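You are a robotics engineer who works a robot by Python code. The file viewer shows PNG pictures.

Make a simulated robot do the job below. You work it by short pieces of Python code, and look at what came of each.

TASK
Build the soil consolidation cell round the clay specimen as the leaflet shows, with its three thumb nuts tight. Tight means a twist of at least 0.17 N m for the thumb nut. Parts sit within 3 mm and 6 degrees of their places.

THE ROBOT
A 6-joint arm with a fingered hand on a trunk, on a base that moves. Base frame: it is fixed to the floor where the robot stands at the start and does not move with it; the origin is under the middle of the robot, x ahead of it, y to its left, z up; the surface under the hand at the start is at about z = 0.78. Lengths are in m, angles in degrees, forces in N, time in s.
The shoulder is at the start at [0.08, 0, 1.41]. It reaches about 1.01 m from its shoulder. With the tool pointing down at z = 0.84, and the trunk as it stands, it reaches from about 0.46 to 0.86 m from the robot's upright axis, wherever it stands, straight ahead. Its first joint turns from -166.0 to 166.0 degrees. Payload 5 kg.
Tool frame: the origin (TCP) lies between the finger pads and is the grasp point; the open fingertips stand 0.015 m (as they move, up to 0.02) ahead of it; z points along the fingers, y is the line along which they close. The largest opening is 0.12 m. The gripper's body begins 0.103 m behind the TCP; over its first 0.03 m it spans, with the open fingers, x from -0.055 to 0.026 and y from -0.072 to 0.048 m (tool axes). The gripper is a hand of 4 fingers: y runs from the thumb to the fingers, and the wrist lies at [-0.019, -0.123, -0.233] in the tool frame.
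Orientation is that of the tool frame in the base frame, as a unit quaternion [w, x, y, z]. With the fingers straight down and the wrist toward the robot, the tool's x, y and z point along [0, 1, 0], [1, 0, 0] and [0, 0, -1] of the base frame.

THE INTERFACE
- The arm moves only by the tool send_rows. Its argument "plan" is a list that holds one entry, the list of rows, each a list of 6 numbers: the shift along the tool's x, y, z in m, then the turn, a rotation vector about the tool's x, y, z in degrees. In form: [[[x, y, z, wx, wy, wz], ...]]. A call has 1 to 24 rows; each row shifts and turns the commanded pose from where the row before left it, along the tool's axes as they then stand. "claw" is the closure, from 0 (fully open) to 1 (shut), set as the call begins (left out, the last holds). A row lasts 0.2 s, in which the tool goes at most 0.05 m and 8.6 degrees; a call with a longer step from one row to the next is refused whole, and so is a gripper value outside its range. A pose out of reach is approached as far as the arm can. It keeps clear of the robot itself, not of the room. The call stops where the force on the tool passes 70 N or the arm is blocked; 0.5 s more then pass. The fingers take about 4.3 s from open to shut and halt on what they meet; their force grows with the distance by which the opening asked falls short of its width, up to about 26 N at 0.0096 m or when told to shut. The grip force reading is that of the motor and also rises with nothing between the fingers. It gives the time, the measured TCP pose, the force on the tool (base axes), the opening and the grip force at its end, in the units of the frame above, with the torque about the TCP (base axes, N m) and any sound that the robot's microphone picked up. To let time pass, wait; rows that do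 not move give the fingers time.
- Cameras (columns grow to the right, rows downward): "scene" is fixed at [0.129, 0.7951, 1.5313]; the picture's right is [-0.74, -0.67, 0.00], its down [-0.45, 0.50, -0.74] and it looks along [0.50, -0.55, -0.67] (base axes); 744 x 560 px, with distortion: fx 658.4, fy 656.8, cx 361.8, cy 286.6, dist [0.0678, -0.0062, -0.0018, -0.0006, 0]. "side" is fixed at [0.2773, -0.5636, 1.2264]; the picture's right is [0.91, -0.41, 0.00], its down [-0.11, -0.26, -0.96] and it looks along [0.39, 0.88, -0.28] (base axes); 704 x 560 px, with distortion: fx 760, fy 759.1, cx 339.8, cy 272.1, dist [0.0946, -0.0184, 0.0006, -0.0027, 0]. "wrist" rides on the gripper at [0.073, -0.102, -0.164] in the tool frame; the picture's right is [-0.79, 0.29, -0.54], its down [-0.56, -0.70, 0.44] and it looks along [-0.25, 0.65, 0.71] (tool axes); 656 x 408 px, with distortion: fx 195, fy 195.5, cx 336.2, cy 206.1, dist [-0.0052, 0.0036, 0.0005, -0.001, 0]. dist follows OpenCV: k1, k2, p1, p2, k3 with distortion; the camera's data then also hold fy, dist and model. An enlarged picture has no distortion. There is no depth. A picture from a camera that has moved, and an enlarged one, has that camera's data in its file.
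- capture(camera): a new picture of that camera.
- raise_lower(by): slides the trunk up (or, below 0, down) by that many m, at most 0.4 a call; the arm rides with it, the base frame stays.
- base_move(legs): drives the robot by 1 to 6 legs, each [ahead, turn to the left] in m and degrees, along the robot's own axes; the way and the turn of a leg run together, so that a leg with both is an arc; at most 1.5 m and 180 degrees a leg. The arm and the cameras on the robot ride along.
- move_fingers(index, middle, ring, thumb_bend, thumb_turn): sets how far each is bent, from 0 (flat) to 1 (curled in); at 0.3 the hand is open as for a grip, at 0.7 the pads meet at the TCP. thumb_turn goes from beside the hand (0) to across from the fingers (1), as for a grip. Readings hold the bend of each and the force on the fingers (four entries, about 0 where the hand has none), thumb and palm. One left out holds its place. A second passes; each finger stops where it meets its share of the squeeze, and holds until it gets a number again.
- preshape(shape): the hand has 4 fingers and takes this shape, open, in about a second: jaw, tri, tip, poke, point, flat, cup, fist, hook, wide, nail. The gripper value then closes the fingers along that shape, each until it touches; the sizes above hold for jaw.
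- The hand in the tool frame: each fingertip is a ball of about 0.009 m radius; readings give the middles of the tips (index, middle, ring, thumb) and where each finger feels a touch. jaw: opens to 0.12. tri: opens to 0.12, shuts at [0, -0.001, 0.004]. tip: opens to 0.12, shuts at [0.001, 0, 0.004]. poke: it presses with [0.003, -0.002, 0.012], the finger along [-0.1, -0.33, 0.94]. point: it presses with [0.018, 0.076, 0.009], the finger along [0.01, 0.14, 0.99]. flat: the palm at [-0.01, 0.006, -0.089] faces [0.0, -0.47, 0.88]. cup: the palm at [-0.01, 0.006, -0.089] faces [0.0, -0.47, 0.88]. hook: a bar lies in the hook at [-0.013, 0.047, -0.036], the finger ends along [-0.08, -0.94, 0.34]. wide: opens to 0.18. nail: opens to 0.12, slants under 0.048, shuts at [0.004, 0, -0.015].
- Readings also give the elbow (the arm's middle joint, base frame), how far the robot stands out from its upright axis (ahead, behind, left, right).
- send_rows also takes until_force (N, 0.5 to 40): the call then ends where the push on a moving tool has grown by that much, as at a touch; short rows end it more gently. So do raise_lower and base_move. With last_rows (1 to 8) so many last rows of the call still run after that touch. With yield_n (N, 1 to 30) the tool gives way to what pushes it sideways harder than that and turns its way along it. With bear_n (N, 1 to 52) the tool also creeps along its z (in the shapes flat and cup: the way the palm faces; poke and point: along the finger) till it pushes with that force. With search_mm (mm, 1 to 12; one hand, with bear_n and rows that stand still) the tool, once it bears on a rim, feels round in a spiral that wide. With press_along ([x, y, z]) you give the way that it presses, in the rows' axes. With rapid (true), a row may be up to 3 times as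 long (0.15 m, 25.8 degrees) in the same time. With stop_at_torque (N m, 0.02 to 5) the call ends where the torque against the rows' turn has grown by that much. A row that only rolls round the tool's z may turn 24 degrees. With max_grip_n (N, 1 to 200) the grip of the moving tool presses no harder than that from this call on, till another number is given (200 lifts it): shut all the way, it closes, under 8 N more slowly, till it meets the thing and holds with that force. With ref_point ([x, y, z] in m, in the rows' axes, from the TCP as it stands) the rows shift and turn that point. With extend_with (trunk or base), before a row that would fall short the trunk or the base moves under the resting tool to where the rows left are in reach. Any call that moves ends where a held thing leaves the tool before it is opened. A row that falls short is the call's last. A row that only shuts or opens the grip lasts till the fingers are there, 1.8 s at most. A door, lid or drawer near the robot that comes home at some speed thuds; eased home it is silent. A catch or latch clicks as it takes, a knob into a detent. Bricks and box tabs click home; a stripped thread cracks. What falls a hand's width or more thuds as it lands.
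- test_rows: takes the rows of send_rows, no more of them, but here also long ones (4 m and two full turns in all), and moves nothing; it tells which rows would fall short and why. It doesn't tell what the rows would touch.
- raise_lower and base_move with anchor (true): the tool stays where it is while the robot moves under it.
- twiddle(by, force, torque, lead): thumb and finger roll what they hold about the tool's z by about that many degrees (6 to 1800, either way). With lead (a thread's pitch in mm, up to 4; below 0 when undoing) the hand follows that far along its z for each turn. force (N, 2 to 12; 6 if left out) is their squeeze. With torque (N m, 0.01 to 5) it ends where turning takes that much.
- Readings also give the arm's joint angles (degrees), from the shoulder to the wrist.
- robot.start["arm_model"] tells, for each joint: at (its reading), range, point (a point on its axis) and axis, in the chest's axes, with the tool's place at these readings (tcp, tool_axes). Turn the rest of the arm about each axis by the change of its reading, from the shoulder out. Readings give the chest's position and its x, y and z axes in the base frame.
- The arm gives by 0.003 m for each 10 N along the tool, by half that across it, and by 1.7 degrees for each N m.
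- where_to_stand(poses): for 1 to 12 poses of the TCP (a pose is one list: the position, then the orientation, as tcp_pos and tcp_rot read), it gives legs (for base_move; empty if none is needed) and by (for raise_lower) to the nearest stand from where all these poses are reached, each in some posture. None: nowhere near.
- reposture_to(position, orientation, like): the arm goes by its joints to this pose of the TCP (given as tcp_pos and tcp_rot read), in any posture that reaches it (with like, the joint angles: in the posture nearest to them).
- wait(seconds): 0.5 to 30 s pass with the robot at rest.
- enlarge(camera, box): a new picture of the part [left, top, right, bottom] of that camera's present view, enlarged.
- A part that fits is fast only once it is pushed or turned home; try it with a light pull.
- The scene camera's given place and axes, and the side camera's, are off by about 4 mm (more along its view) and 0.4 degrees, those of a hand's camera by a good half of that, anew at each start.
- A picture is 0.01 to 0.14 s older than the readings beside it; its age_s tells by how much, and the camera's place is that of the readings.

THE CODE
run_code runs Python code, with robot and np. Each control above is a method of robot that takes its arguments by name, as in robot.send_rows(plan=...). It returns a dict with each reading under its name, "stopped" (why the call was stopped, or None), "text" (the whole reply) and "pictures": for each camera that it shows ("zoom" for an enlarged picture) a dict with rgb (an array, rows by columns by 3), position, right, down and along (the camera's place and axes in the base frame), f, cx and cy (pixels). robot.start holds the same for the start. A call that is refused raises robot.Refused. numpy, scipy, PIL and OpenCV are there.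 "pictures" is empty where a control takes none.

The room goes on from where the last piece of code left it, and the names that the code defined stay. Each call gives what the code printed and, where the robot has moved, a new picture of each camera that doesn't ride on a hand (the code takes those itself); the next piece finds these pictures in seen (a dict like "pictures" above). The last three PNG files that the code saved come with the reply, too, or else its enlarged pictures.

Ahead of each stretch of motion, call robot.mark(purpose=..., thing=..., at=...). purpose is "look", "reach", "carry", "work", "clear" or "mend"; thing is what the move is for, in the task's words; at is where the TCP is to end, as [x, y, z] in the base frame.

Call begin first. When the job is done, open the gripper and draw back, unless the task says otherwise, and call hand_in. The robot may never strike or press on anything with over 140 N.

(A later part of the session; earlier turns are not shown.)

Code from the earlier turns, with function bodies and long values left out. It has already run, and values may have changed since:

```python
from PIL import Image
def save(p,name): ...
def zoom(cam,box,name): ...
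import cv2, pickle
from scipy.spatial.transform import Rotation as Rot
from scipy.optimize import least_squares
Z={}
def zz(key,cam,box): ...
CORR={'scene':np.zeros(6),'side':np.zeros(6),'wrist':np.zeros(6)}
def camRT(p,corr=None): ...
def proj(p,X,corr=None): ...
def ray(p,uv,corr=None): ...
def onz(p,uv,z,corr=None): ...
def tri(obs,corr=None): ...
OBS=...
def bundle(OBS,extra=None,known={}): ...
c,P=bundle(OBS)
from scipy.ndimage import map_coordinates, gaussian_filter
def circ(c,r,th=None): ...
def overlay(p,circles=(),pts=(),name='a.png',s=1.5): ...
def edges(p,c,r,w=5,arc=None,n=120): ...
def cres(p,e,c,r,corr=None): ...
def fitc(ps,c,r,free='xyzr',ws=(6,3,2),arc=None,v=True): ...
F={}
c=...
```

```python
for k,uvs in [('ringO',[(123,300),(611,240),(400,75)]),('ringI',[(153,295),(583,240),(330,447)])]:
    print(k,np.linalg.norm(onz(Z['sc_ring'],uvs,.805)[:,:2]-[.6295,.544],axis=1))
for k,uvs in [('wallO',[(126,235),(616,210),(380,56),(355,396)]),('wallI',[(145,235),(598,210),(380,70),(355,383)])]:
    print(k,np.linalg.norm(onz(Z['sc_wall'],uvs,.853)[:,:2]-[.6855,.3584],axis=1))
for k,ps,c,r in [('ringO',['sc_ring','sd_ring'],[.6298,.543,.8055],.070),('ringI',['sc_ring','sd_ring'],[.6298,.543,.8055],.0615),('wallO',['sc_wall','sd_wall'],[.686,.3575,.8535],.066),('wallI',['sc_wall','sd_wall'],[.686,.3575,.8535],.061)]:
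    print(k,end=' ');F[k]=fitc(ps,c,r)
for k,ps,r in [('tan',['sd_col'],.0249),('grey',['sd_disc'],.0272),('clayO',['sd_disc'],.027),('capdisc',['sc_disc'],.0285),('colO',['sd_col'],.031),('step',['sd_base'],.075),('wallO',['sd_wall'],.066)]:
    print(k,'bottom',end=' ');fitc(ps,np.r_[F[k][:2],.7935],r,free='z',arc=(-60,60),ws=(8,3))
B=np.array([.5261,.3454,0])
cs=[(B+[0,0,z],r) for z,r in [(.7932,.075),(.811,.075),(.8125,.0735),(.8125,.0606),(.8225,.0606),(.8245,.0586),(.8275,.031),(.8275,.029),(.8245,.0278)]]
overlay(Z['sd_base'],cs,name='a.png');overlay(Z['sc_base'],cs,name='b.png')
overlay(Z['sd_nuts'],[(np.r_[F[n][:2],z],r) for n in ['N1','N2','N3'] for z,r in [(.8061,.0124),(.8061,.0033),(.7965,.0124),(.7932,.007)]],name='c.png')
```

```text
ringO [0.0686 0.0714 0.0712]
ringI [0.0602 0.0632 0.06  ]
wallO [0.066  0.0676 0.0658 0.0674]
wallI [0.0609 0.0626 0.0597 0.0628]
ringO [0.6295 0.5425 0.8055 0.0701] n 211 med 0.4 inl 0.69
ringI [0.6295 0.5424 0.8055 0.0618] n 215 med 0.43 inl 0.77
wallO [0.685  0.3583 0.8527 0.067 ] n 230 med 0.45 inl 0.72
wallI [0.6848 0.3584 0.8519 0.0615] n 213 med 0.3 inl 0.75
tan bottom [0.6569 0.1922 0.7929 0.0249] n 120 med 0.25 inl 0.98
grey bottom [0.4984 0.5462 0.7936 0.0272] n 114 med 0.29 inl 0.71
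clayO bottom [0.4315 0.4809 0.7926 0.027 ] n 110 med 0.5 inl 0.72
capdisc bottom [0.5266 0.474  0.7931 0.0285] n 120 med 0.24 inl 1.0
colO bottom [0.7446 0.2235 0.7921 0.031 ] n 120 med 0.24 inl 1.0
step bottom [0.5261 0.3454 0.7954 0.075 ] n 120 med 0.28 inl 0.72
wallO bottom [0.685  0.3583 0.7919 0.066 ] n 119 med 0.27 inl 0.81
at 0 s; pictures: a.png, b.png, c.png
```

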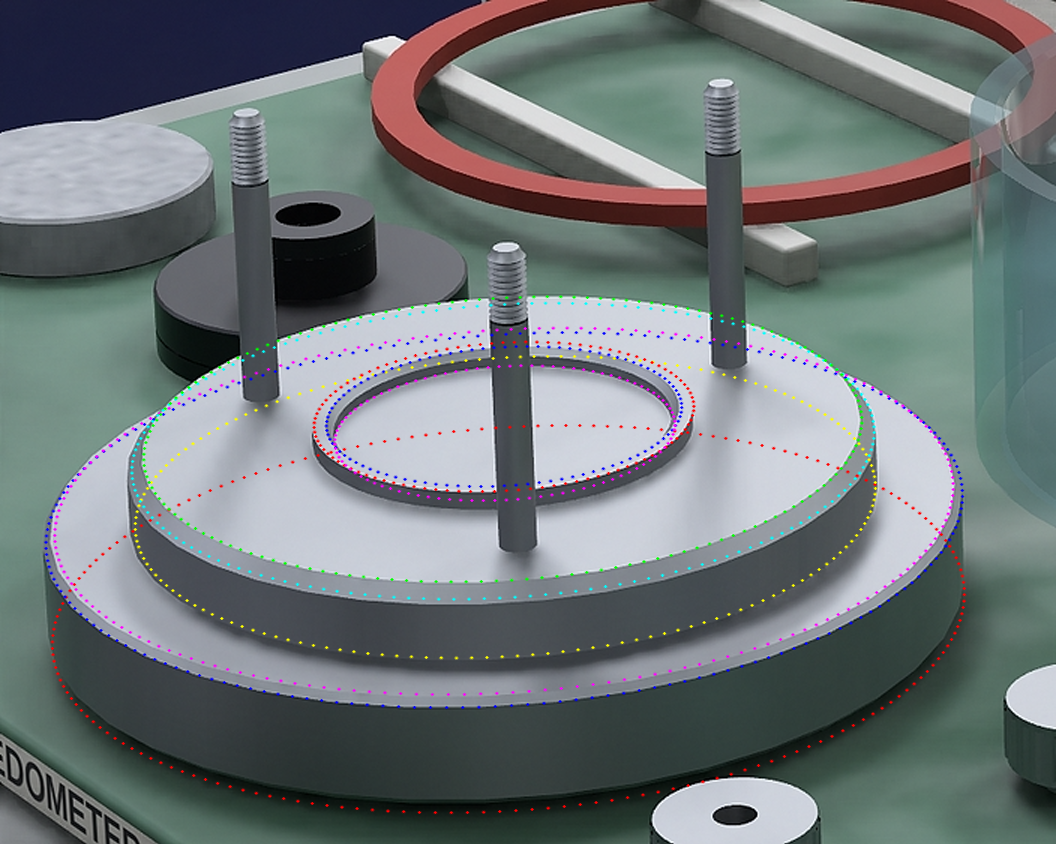

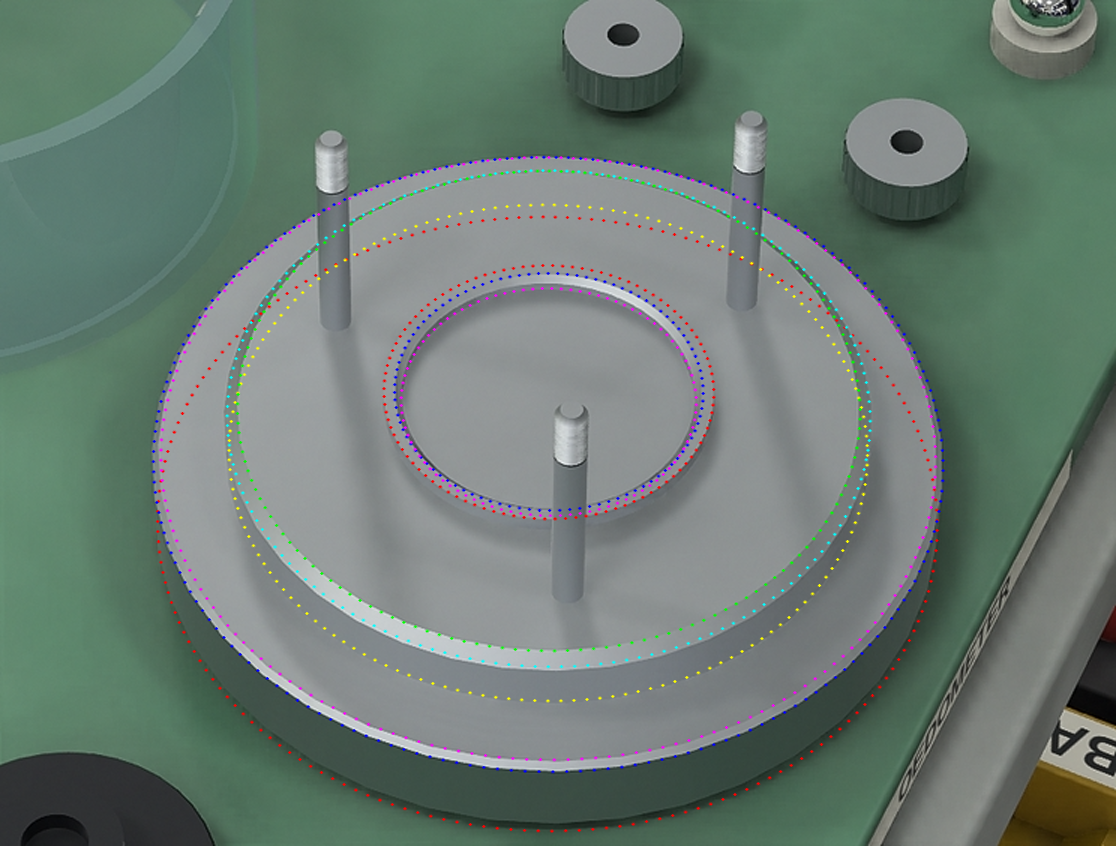

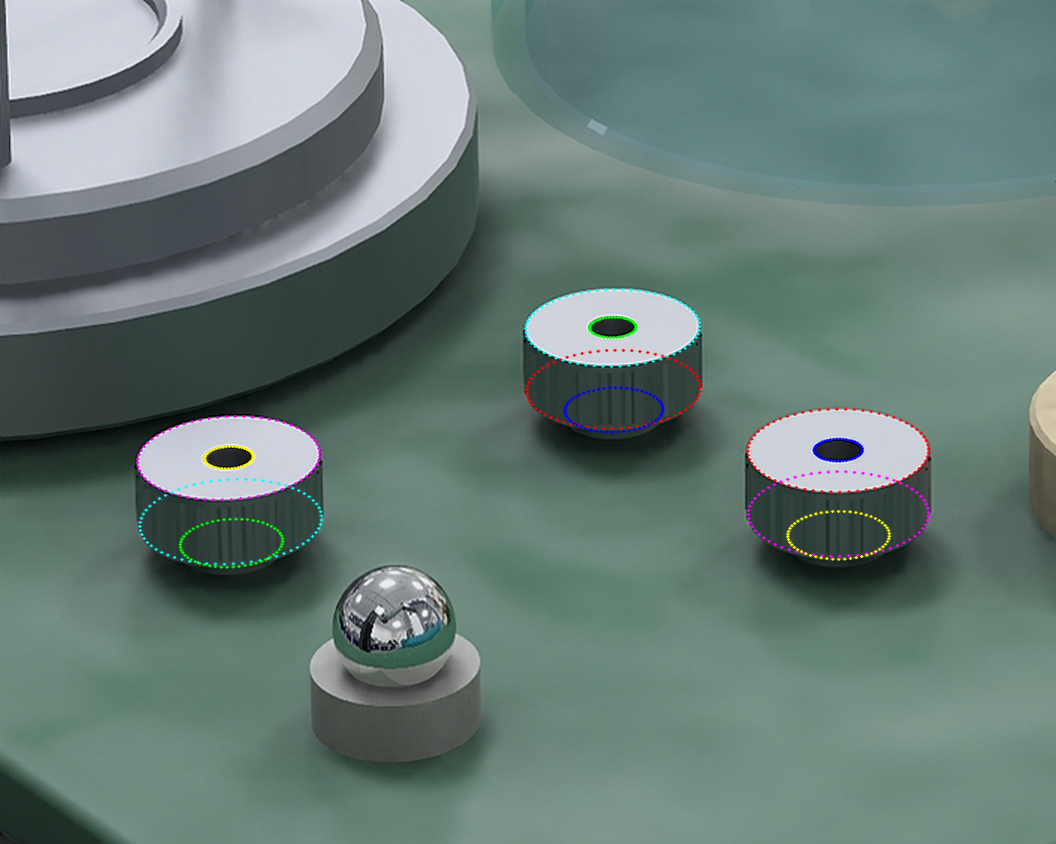

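```python
def Rq(q): return Rot.from_quat([q[1],q[2],q[3],q[0]]).as_matrix()
S=robot.start
def tipsW(s): return np.array(s['tcp_pos'])+np.array(s['fingertips'])@Rq(s['tcp_rot']).T
def zoomat(cam,X,half=.07,key=None):
    p=dict(robot.start['pictures'][cam]) if cam!='wrist' else robot.capture(camera='wrist')['pictures']['wrist']
    p['cam']=cam;u=proj(p,X)[0];R,t=camRT(p);d=(np.array(X)-t)@R[:,2];H,W=p['rgb'].shape[:2]
    w=max(half*p['f']/d,W/12);h=w*H/W
    u[0]=np.clip(u[0],w,W-w);u[1]=np.clip(u[1],h,H-h)
    return zz(key or 'tmp_'+cam,cam,[int(round(v)) for v in (u[0]-w,u[1]-h,u[0]+w,u[1]+h)])
def balls(p,Xs,r=.009,name='a.png',circles=(),s=1.3):
    q=dict(p);im=np.ascontiguousarray(p['rgb']).copy();R,t=camRT(p)
    for X in Xs:
        u=proj(p,X)[0];d=(X-t)@R[:,2]
        cv2.circle(im,tuple(np.round(u*16).astype(int)),int(16*r*p['f']/d),(255,0,0),1,cv2.LINE_AA,4)
    q['rgb']=im;overlay(q,circles,name=name,s=s)
T=tipsW(S);print(T)
for cam,n in (('scene','a.png'),('side','b.png'),('wrist','c.png')):
    balls(zoomat(cam,np.array(S['tcp_pos'])+[0,0,.03],.11,'h0'+cam),T,name=n)
sc=dict(robot.start['pictures']['scene'],cam='scene');sd=dict(robot.start['pictures']['side'],cam='side');Z['sc']=sc;Z['sd']=sd
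print('leaflet bottom',onz(sc,[(127,443),(291,263)],.785))
print('top right',tri([('sc',(196,108)),('sd',(560,189))]))
print('mat',onz(sc,[(122,465),(307,255),(479,309)],.7923))
print('bars',onz(Z['sc_ring'],[(110,426),(416,56),(316,526),(608,133)],.8003))
```

```text
[[ 0.7798 -0.0504  1.06  ]
 [ 0.7811 -0.0723  1.0593]
 [ 0.781  -0.0936  1.0645]
 [ 0.6428 -0.0584  1.062 ]]
leaflet bottom [[0.7115 0.6179 0.785 ]
 [0.8279 0.2145 0.785 ]]
top right (array([0.9718, 0.2569, 1.046 ]), [np.float64(1.04), np.float64(1.04)])
mat [[0.6814 0.6422 0.7923]
 [0.8165 0.1857 0.7923]
 [0.5114 0.0946 0.7923]]
bars [[0.6422 0.6238 0.8003]
 [0.6844 0.4822 0.8003]
 [0.5744 0.6041 0.8003]
 [0.6173 0.4616 0.8003]]
at 0 s; pictures: a.png, b.png, c.png
```

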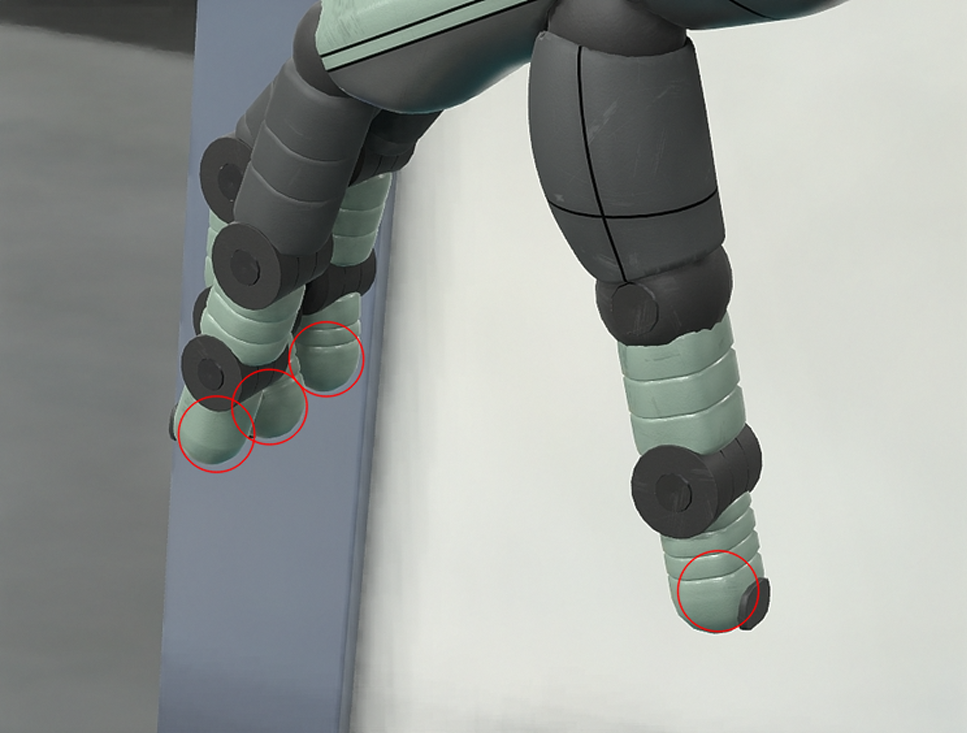

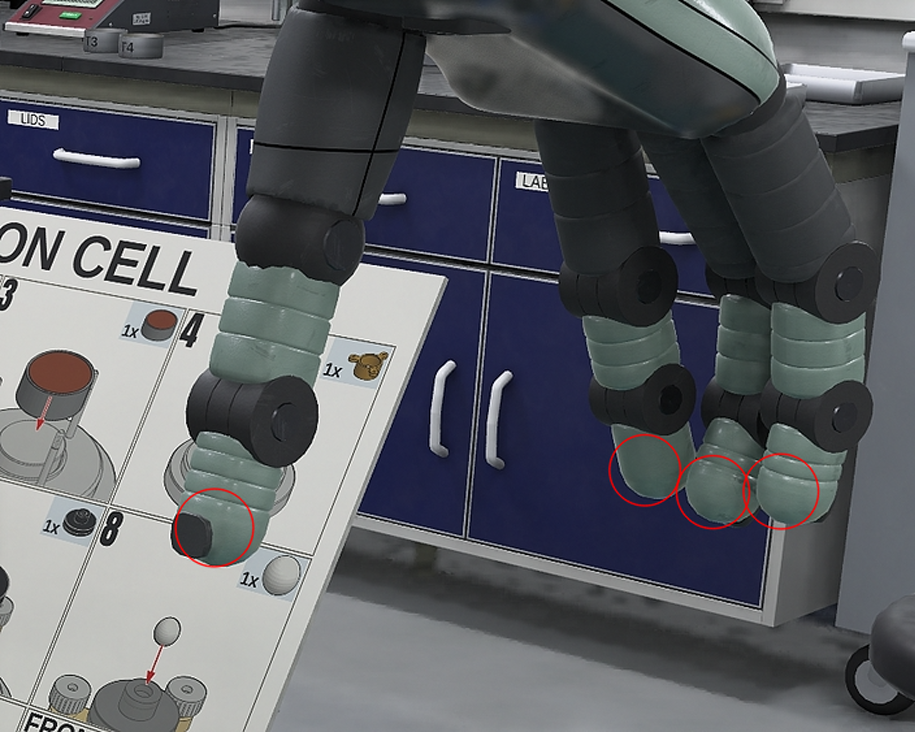

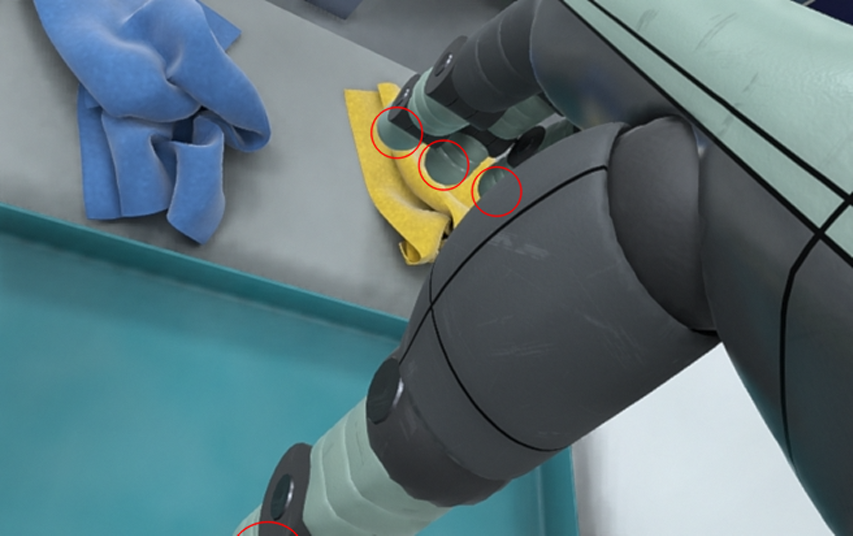

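```python
from scipy.spatial.transform import Slerp
def Ryaw(psi):
    a=np.radians(psi);return np.array([[-np.sin(a),np.cos(a),0],[np.cos(a),np.sin(a),0],[0,0,-1]])
def qof(R):
    q=Rot.from_matrix(R).as_quat();return [q[3],q[0],q[1],q[2]]
def yawof(R): return np.degrees(np.arctan2(R[1,1],R[0,1]))
def show(s):
    R=Rq(s['tcp_rot'])
    print('t',s['clock'],'stop',s['stopped'],'| tcp',s['tcp_pos'],'yaw %.1f'%yawof(R),'z',R[:,2],'F',s['wrist_force'],'T',s['ft_torque'],'open',s['opening'],'grip',s['gripper_force'],'ff',s['finger forces'])
for n,p,psi in [('grey',[.4984,.5462,.81],46),('base',[.526,.345,.84],46),('base',[.526,.345,.84],-14),('base',[.526,.345,.84],106),('clay',[.4315,.481,.81],46),('col',[.7446,.2235,.82],-15),('col',[.7446,.2235,.82],45),('ring',[.6295,.5425,.80],16),('wall',[.685,.358,.83],30),('ball',[.533,.18,.81],20)]:
    r=robot.where_to_stand(poses=[list(p)+qof(Ryaw(psi))]);print(n,psi,r['text'])
robot.mark(purpose='reach',thing='lower porous stone',at=[.4984,.5462,.812])
S=robot.preshape(shape='tip');print(S['text'])
T=tipsW(S)
for cam,n in (('scene','a.png'),('side','b.png'),('wrist','c.png')):
    balls(zoomat(cam,np.array(S['tcp_pos'])+[0,0,.03],.11,'h1'+cam),T,name=n)
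```

```text
grey 46 legs: []
by: -0.2
base 46 legs: []
by: 0.0
base -14 legs: []
by: 0.0
base 106 legs: []
by: -0.1
clay 46 legs: []
by: 0.0
col -15 legs: [[0.075, 0.0]]
by: -0.1
col 45 legs: [[0.075, 0.0]]
by: -0.1
ring 16 legs: [[0.0, 45.0], [0.1061, 0.0], [0.0, -45.0]]
by: -0.2
wall 30 legs: []
by: -0.2
ball 20 legs: []
by: 0.0
clock: 0.9
tcp_pos: [0.7117, -0.0581, 1.0645]
tcp_rot: [0.0, 0.707, 0.708, 0.0]
wrist_force: [0.2, 0.1, -0.2]
ft_torque: [0.01, 0.0, -0.01]
opening: 0.1158
gripper_force: 0.1
shape: tip
bend: [0.32, 0.9, 0.94, 0.3, 0.97]
finger forces: [0.1, 0.1, 0.0, 0.1, 0.0, 0.1]
fingertips: [[0.0, 0.0632, 0.0054], [-0.0122, -0.0032, -0.0503], [-0.0327, -0.0078, -0.0627], [-0.0011, -0.0702, 0.0018]]
joint angles: [8.6, 31.8, 0.0, 103.3, 5.2, -98.3, -6.1]
elbow: [0.3242, -0.039, 1.0848]
trunk travel left (down, up): [-0.69, 0.15]
robot x, y, heading: [-0.0024, 0.0034, 0.1]
stands out: [0.788, 0.296, 0.338, 0.338]
chest position: [0.0011, 0.0007, 1.4102]
chest axes: [[1.0, 0.0, 0.0], [0.0, 1.0, 0.0], [0.0, 0.0, 1.0]]
at 1 s; pictures: scene, side, a.png, b.png, c.png
```

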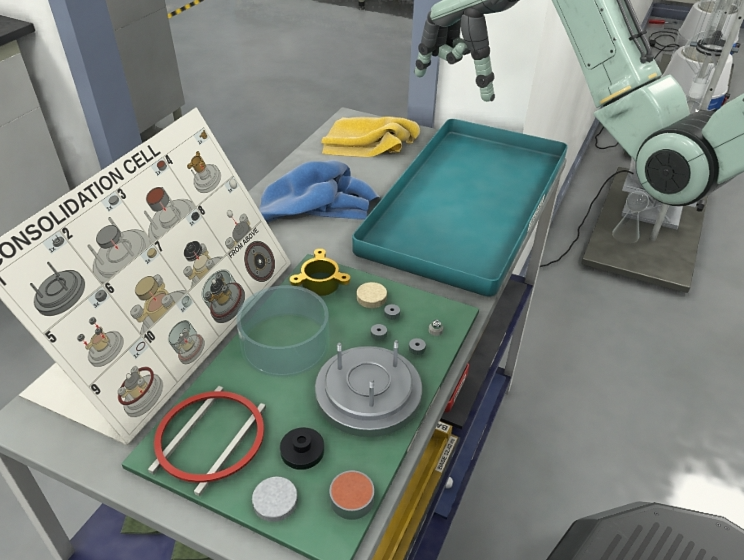

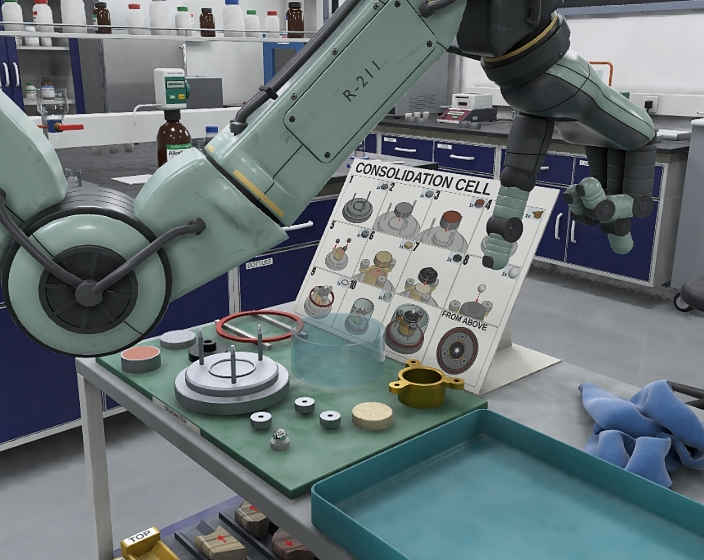

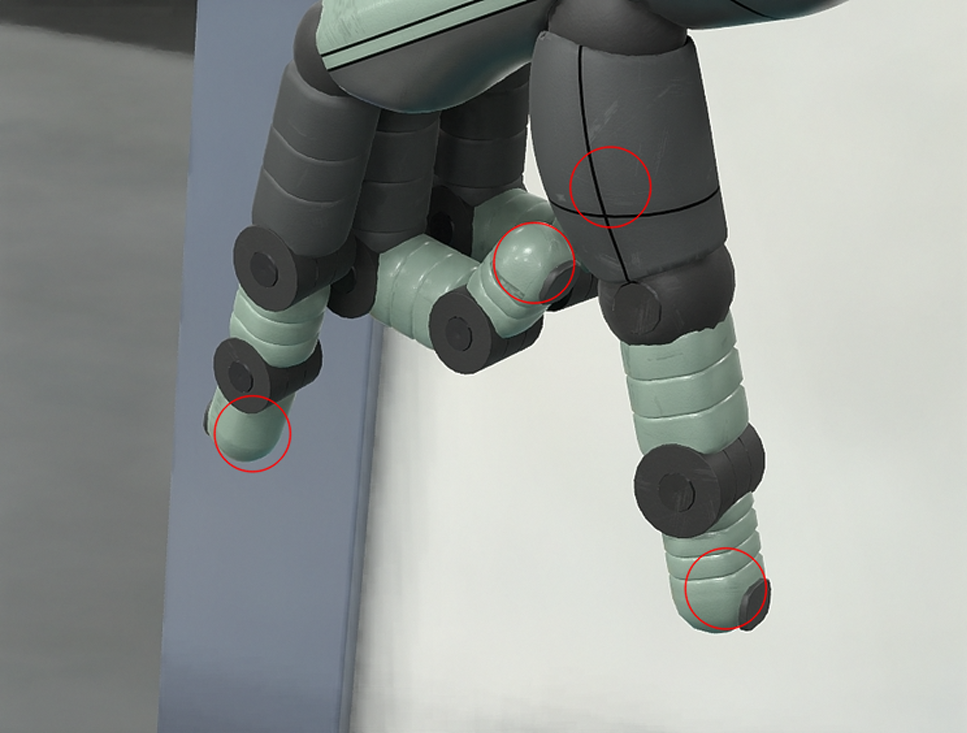

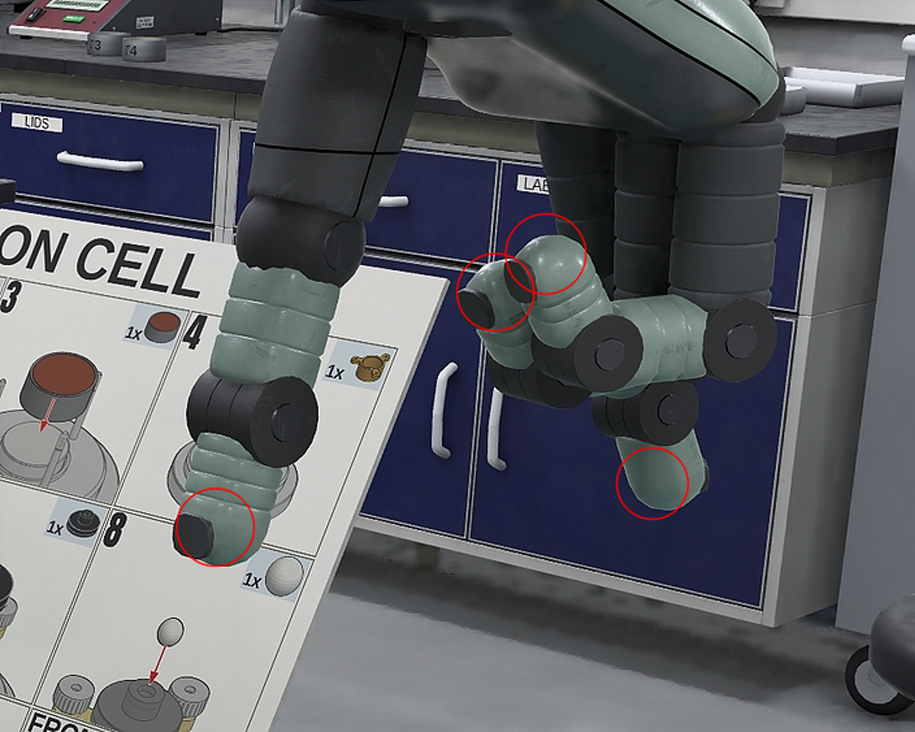

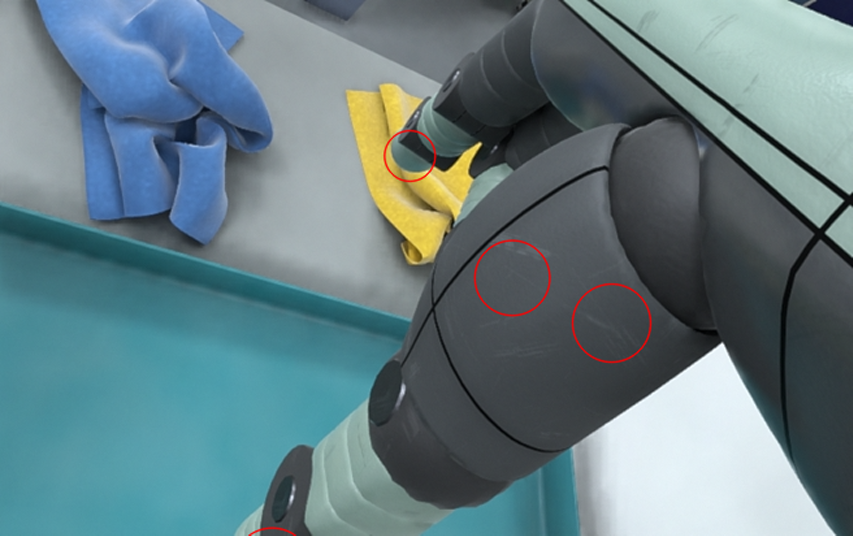

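```python
def totool(s,X): return (np.array(X)-s['tcp_pos'])@Rq(s['tcp_rot'])
def onplane(p,uv,X0,n):
    t,d=ray(p,uv);return (t+d*(((np.array(X0)-t)@n)/(d@n))[:,None]).squeeze()
R0=Rq(S['tcp_rot']);p0=np.array(S['tcp_pos'])
for n,k,uv,x in [('ringDIP','h1side',(610,355),-.045),('ringPIP','h1side',(744,339),-.046),('midDIP','h1scene',(458,331),-.001),('midPIP','h1scene',(337,280),-.002),('idxDIP','h1scene',(241,376),.013),('idxDIP','h1side',(673,410),-.011),('idxPIP','h1scene',(264,269),.015),('thIP','h1scene',(675,491),.013),('thIP','h1side',(289,424),-.013)]:
    print(n,totool(S,onplane(Z[k],np.array(uv)/1.3,p0+R0[:,0]*x,R0[:,0])))
AM=robot.start['arm_model'];J=[0,1,3,4,5,6]
def fk(q):
    R=np.eye(3);t=np.zeros(3);pts=[]
    for j,a in zip(J,q):
        ax=np.array(AM['axis'][j]);pt=np.array(AM['point'][j]);pts.append(R@pt+t)
        Rj=Rot.from_rotvec(ax/np.linalg.norm(ax)*np.radians(a-AM['at'][j])).as_matrix()
        t=R@(pt-Rj@pt)+t;R=R@Rj
    return R@np.array(AM['tcp'])+t,R@np.array(AM['tool_axes']).T,pts
def ik(p,R,cz,q0=None):
    q0=np.array([AM['at'][j] for j in J]) if q0 is None else q0
    def res(q):
        a,b,_=fk(q);return np.r_[a+[0,0,cz]-p,.3*Rot.from_matrix(b.T@R).as_rotvec()]
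    s=least_squares(res,q0);return s.x.round(0),round(np.linalg.norm(s.fun),4),(fk(s.x)[2][2]+[0,0,cz]).round(2)
def Rt(psi,roll=0,pitch=0):
    # roll>0: hand leans toward tool +x ; pitch: about tool x
    return Ryaw(psi)@Rot.from_euler('Y',-roll,degrees=True).as_matrix()@Rot.from_euler('X',pitch,degrees=True).as_matrix()
for cz in (1.31,1.26,1.21):
  print(cz)
  for n,p,psi,ro in [('grey',[.4984,.5462,.81],46,0),('grey',[.4984,.5462,.81],46,20),('grey',[.4984,.5462,.81],-14,0),('base',[.526,.345,.84],46,20),('base',[.526,.345,.84],-14,0),('base',[.526,.345,.97],46,0),('col',[.7446,.2235,.82],-15,0),('col',[.7446,.2235,.82],45,0),('ring',[.6295,.5425,.80],16,0),('wall',[.685,.358,.83],30,0),('ball',[.533,.18,.81],20,0),('ball',[.533,.18,.95],20,0)]:
    print('  ',n,psi,ro,*ik(np.array(p),Rt(psi,ro),cz))
```

```text
ringDIP [-0.045   0.0024 -0.0409]
ringPIP [-0.046   0.041  -0.0416]
midDIP [-0.001   0.0077 -0.0349]
midPIP [-0.002   0.0431 -0.0366]
idxDIP [ 0.013   0.0576 -0.0143]
idxDIP [-0.011   0.0567 -0.0163]
idxPIP [ 0.015   0.0514 -0.0419]
thIP [ 0.013  -0.0628 -0.0233]
thIP [-0.013  -0.0601 -0.0242]
1.31
   grey 46 0 [-52.  29.  80.  -4. -72.   6.] 0.0 [0.22 0.18 0.97]
   grey 46 20 [-60.  31.  75. -25. -73.   7.] 0.0 [0.2  0.21 0.98]
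   grey -14 0 [-62.  39.  61. -36. -90.  73.] 0.0 [0.21 0.26 1.02]
   base 46 20 [-43.  12. 109. -14. -82. -13.] 0.0 [0.17 0.09 0.92]
   base -14 0 [-48.  19. 101. -32. -99.  51.] 0.0 [0.19 0.12 0.94]
   base 46 0 [ -33.   25.  117.    8. -106.   -8.] 0.0 [0.25 0.11 0.96]
   col -15 0 [-24.  33.  74. -23. -78.  38.] 0.0 [0.31 0.1  0.99]
   col 45 0 [-12.  35.  70.  20. -74. -33.] 0.0 [0.34 0.05 1.  ]
   ring 16 0 [-48.  45.  49. -21. -63.  37.] 0.0 [0.29 0.23 1.05]
   wall 30 0 [-29.  32.  78.   1. -73.  -1.] 0.0 [0.3  0.12 0.98]
   ball 20 0 [-19.   2. 119.   1. -83.  -1.] 0.0 [0.13 0.02 0.9 ]
   ball 20 0 [ -19.   14.  131.    1. -108.   -0.] 0.0 [0.21 0.05 0.93]
1.26
   grey 46 0 [-52.  31.  85.  -4. -79.   6.] 0.0 [0.23 0.19 0.93]
   grey 46 20 [-60.  32.  81. -25. -80.   4.] 0.0 [0.21 0.22 0.94]
   grey -14 0 [-62.  41.  67. -36. -96.  68.] 0.0 [0.22 0.26 0.98]
   base 46 20 [-43.  16. 114. -14. -90. -15.] 0.0 [0.19 0.1  0.88]
   base -14 0 [ -48.   22.  106.  -33. -105.   46.] 0.0 [0.21 0.14 0.9 ]
   base 46 0 [ -33.   31.  119.    8. -113.   -7.] 0.0 [0.28 0.13 0.93]
   col -15 0 [-24.  35.  79. -22. -84.  35.] 0.0 [0.32 0.11 0.95]
   col 45 0 [-12.  37.  76.  20. -81. -31.] 0.0 [0.35 0.06 0.96]
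   ring 16 0 [-48.  45.  57. -20. -71.  34.] 0.0 [0.29 0.24 1.  ]
   wall 30 0 [-29.  34.  83.   1. -80.  -1.] 0.0 [0.31 0.13 0.94]
   ball 20 0 [-19.   5. 124.   1. -92.  -1.] 0.0 [0.15 0.03 0.86]
   ball 20 0 [ -19.   21.  133.    1. -117.   -0.] 0.0 [0.25 0.06 0.89]
1.21
   grey 46 0 [-52.  33.  89.  -4. -86.   5.] 0.0 [0.24 0.2  0.89]
   grey 46 20 [-60.  35.  85. -24. -86.   1.] 0.0 [0.21 0.23 0.9 ]
   grey -14 0 [ -62.   43.   72.  -37. -102.   64.] 0.0 [0.22 0.27 0.94]
   base 46 20 [-43.  20. 117. -14. -98. -16.] 0.0 [0.21 0.12 0.84]
   base -14 0 [ -48.   26.  109.  -35. -111.   42.] 0.0 [0.22 0.16 0.86]
   base 46 0 [ -33.   37.  120.    9. -120.   -6.] 0.0 [0.31 0.15 0.91]
   col -15 0 [-24.  38.  83. -22. -90.  32.] 0.0 [0.34 0.11 0.91]
   col 45 0 [-12.  39.  80.  19. -87. -29.] 0.0 [0.36 0.06 0.92]
   ring 16 0 [-48.  47.  62. -19. -77.  31.] 0.0 [0.29 0.24 0.96]
   wall 30 0 [-29.  37.  87.   1. -86.  -1.] 0.0 [0.32 0.13 0.91]
   ball 20 0 [ -19.   10.  128.    1. -101.   -1.] 0.0 [0.18 0.04 0.82]
   ball 20 0 [ -19.   28.  135.    1. -126.   -0.] 0.0 [0.29 0.07 0.87]
at 1 s; pictures: none, as the robot has not moved
```

```python
CMD=[np.array(S['tcp_pos']),Ryaw(0)]
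LOG=[]
def upd(s,resync=False):
    global S
    S=s;LOG.append({k:v for k,v in s.items() if k!='pictures'})
    if resync: CMD[0]=np.array(s['tcp_pos']);CMD[1]=Rq(s['tcp_rot'])
    show(s)
    std={'stopped','text','clock','tcp_pos','tcp_rot','wrist_force','ft_torque','opening','gripper_force','shape','bend','finger forces','fingertips','joint angles','elbow','trunk travel left (down, up)','robot x, y, heading','stands out','chest position','chest axes','pictures'}
    for l in s['text'].split('\n'):
        if l.split(':')[0] not in std: print('   ',l)
    print('    tips',s['fingertips'][0],s['fingertips'][3],'err mm',((np.array(s['tcp_pos'])-CMD[0])*1000).round(1),'deg',np.degrees(Rot.from_matrix(Rq(s['tcp_rot'])@CMD[1].T).as_rotvec()).round(2))
    return s
def torows(poses):
    p,R=CMD;rows=[]
    for q,Q in poses:
        rows.append([float(v) for v in np.r_[R.T@(q-p),np.degrees(Rot.from_matrix(R.T@Q).as_rotvec())]]);p,R=q,Q
    return rows
def path(pts,R=None,step=.04,rstep=7.5,blend=.03,rwin=(0,1),v0=.35,v1=.25):
    # polyline with rounded corners, eased at both ends
    R=CMD[1] if R is None else R
    W=[CMD[0]]+[np.array(p,float) for p in pts];D=[W[0]]
    for i in range(1,len(W)-1):
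        a,b=W[i-1]-W[i],W[i+1]-W[i];la,lb=np.linalg.norm(a),np.linalg.norm(b)
        A=W[i]+a/la*min(blend,la/2);Bq=W[i]+b/lb*min(blend,lb/2)
        D+=[(1-t)**2*A+2*t*(1-t)*W[i]+t*t*Bq for t in np.linspace(0,1,15)]
    D=np.array(D+[W[-1]]);s=np.r_[0,np.cumsum(np.linalg.norm(np.diff(D,axis=0),axis=1))];L=s[-1]
    rv=Rot.from_matrix(R@CMD[1].T).as_rotvec();ang=np.degrees(np.linalg.norm(rv))
    for n in range(1,200):
        i=np.arange(n);w=np.minimum(1,np.minimum(v0+.33*i,v1+.3*(n-1-i)));u=np.cumsum(w)/w.sum()
        ur=np.clip((u-rwin[0])/(rwin[1]-rwin[0]),0,1)
        if (w/w.sum()).max()*L<=step and np.diff(np.r_[0,ur]).max()*ang<=rstep: break
    return [(np.array([np.interp(a*L,s,D[:,k]) for k in range(3)]),Rot.from_rotvec(rv*b).as_matrix()@CMD[1]) for a,b in zip(u,ur)]
def run(poses,**kw):
    for i in range(0,len(poses),24):
        ch=poses[i:i+24];s=robot.send_rows(plan=[torows(ch)],**kw)
        if s['stopped'] or 'bear_n' in kw or 'yield_n' in kw:
            upd(s,True)
            if s['stopped']: return s
        else:
            CMD[0],CMD[1]=ch[-1];upd(s)
    return s
def go(pts,R=None,step=.04,rstep=7.5,blend=.03,rwin=(0,1),v0=.35,v1=.25,**kw):
    return run(path(pts,R,step,rstep,blend,rwin,v0,v1),**kw)
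def hold(n=1,**kw): return run([(CMD[0],CMD[1])]*n,**kw)
def look(X,half=.07,key='L',circles=(),tips=True,cams=('scene','side','wrist')):
    out=[]
    for cam,n in zip(cams,('a.png','b.png','c.png')):
        p=zoomat(cam,np.array(X),half,key+cam);p['S']=LOG[-1];out.append(p)
        balls(p,tipsW(S)[[0,3]] if tips else [],name=n,circles=circles,s=1.3)
    return out
robot.mark(purpose='reach',thing='lower porous stone',at=[.4984,.5462,.812])
s=robot.raise_lower(by=-.1);CMD[0]=CMD[0]+[0,0,-.1];upd(s)
Rg=Rt(49,15);print(Rg)
tgt=np.array([.4984,.5462,.8023])-Rg@[0,-.002,.009]
ps=path([[.53,.47,.955],tgt+[0,0,.09],tgt+[0,0,.03]],Rg,step=.046,blend=.05,rwin=(0,.85));print(len(ps))
print(robot.test_rows(plan=[torows(ps+[(tgt,Rg)])])['text'])
print(robot.test_rows(plan=[torows([(np.array([.6295,.5425,.9]),Rt(16)),(np.array([.6295,.5425,.79]),Rt(16)),(np.array([.7446,.2235,.82]),Rt(-15))])])['text'])
```

```text
t 2.7 stop None | tcp [0.7121, -0.0582, 0.9663] yaw 0.1 z [ 0.0014  0.0014 -1.    ] F [0.2, -0.9, -0.6] T [-0.03, -0.02, -0.03] open 0.1158 grip 0.0 ff [0.0, 0.0, 0.0, 0.1, 0.1, 0.0]
    tips [0.0, 0.0632, 0.0054] [-0.0011, -0.0702, 0.0018] err mm [ 0.4 -0.1  1.8] deg [ 0.08 -0.08  0.08]
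[[-0.729   0.6561  0.1953]
 [ 0.6337  0.7547 -0.1698]
 [-0.2588  0.     -0.9659]]
18
every row is in reach
fingertips at the last pose, as now bent (base frame): [[0.542, 0.597, 0.807], [0.494, 0.548, 0.868], [0.504, 0.533, 0.883], [0.453, 0.496, 0.81]]
every row is in reach
fingertips at the last pose, as now bent (base frame): [[0.807, 0.207, 0.816], [0.738, 0.213, 0.876], [0.728, 0.194, 0.886], [0.678, 0.242, 0.819]]
at 3 s; pictures: scene, side
```

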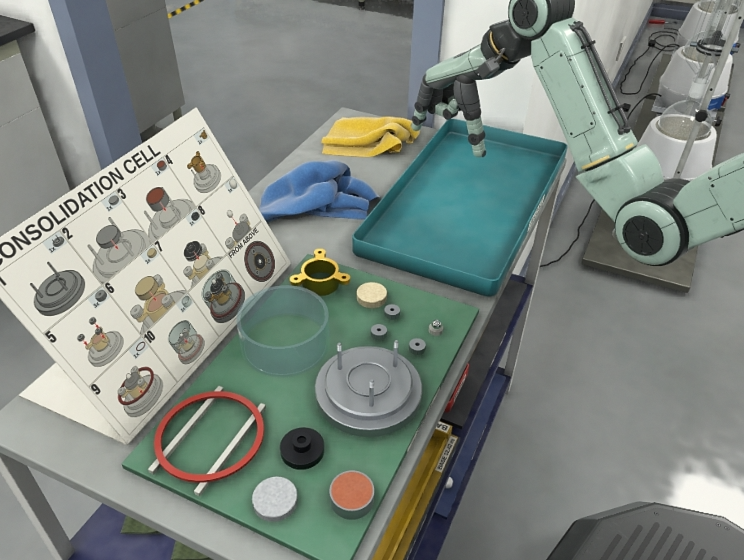

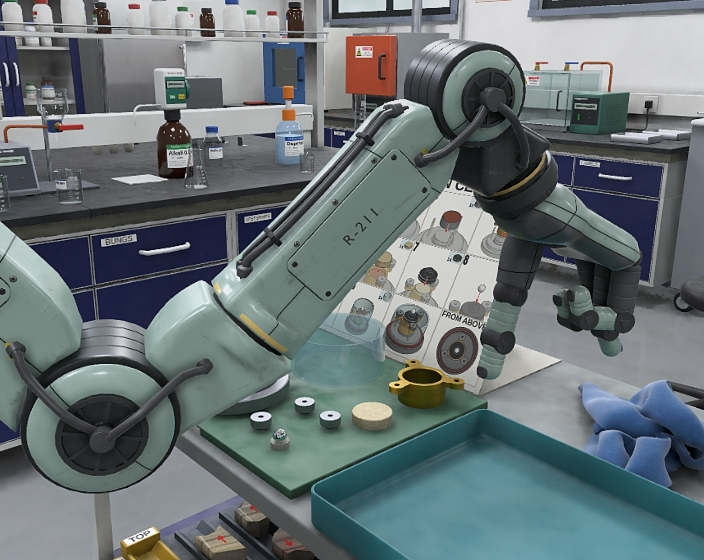

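```python
run(ps,claw=.43)
print(S['chest position'],S['elbow'],S['joint angles'])
look([.4984,.5462,.82],key='g1',circles=[(F[k][:3],F[k][3]) for k in ('grey','clayO','captop','ringO')]);print(tipsW(S))
```

```text
t 6.7 stop None | tcp [0.4993, 0.5509, 0.8432] yaw 48.9 z [ 0.1982 -0.1717 -0.965 ] F [0.4, -0.4, 0.8] T [0.03, -0.02, 0.0] open 0.067 grip 0.0 ff [0.0, 0.1, 0.0, 0.0, 0.0, 0.0]
    joints allow a turn about the tool's z of: [80.0, -90.0]
    tips [0.0, 0.0435, 0.0044] [-0.0002, -0.0447, 0.0039] err mm [1.3 1.7 2.2] deg [-0.09 -0.19 -0.11]
[-0.0004, 0.0002, 1.3107] [0.2101, 0.208, 0.9839] [-57.7, 31.2, 0.0, 80.6, -18.0, -76.2, 2.4]
[[0.5288 0.5829 0.839 ]
 [0.4949 0.5499 0.9016]
 [0.5037 0.5349 0.916 ]
 [0.4708 0.5164 0.8394]]
at 7 s; pictures: scene, side, a.png, b.png, c.png
```

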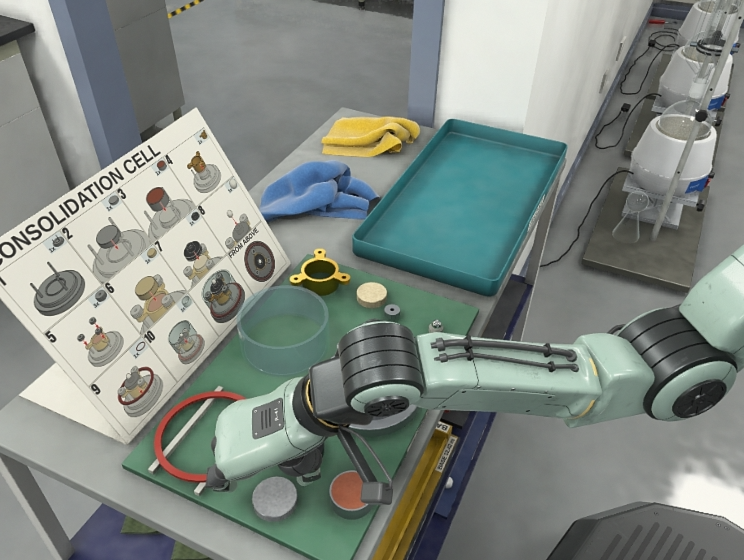

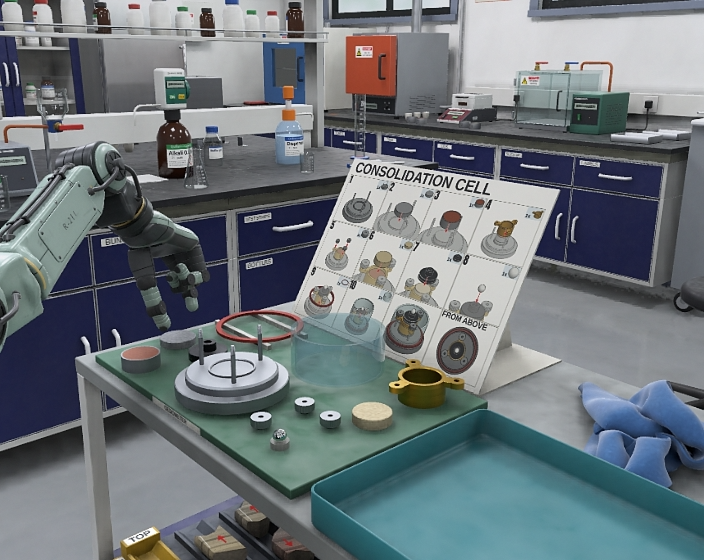

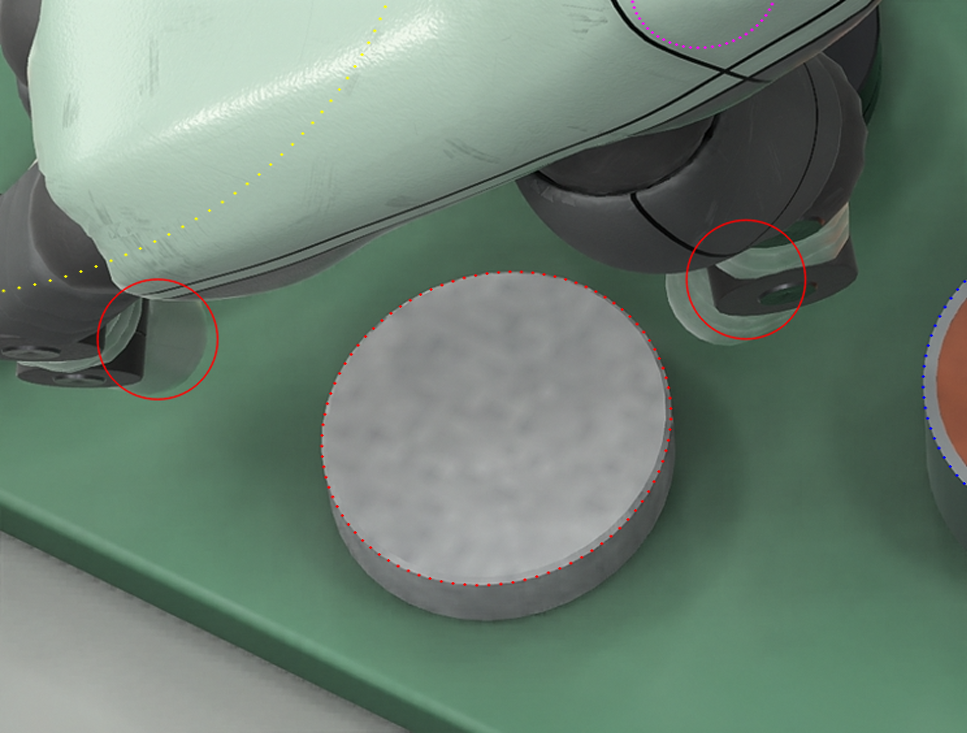

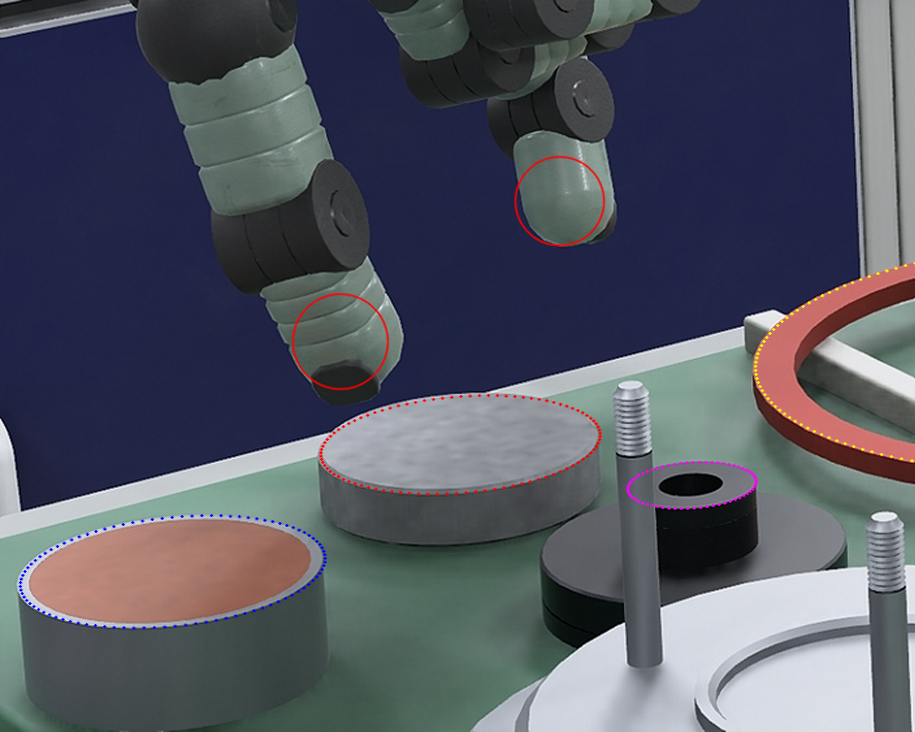

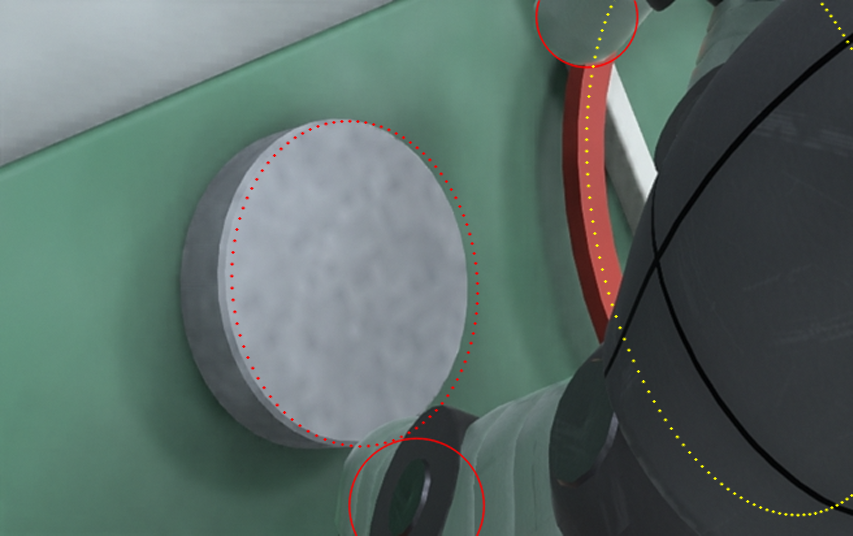

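```python
pads=onz(Z['g1scene'],np.array([(208,338),(666,290)])/1.3,.8385);print(pads,totool(S,pads),np.linalg.norm(pads[0]-pads[1]))
def sync(): CMD[0]=np.array(S['tcp_pos']);CMD[1]=Rq(S['tcp_rot'])
sync()
PIN=np.array([0,.0012,.005])
Rg=Rt(49,20,1.0);print((Rg@[0,-.04,0]))
tgt=np.array([.4984,.5462,.8023])-Rg@PIN
go([tgt+[0,0,.003]],Rg,step=.01,rwin=(0,.7))
look([.4984,.5462,.81],key='g2',circles=[(F[k][:3],F[k][3]) for k in ('grey',)]);print(tipsW(S))
```

```text
[[0.5235 0.5775 0.8385]
 [0.4788 0.5255 0.8385]] [[ 0.0005  0.036   0.0048]
 [ 0.     -0.0326  0.0048]] 0.06861726641732903
[-0.0264 -0.03    0.0007]
t 8.1 stop None | tcp [0.496, 0.5461, 0.8087] yaw 48.9 z [ 0.2452 -0.2385 -0.9397] F [0.3, -0.9, 0.2] T [-0.04, 0.0, 0.0] open 0.067 grip 0.2 ff [0.0, 0.0, 0.0, 0.0, 0.0, 0.1]
    joints allow a turn about the tool's z of: [70.0, -90.0]
    tips [0.0, 0.0435, 0.0044] [-0.0002, -0.0447, 0.0039] err mm [-0.4 -0.4 -1.3] deg [-0.13  0.15  0.26]
[[0.5257 0.5778 0.8037]
 [0.4887 0.5492 0.8668]
 [0.4969 0.5352 0.8826]
 [0.4677 0.5114 0.806 ]]
at 8 s; pictures: scene, side, a.png, b.png, c.png
```

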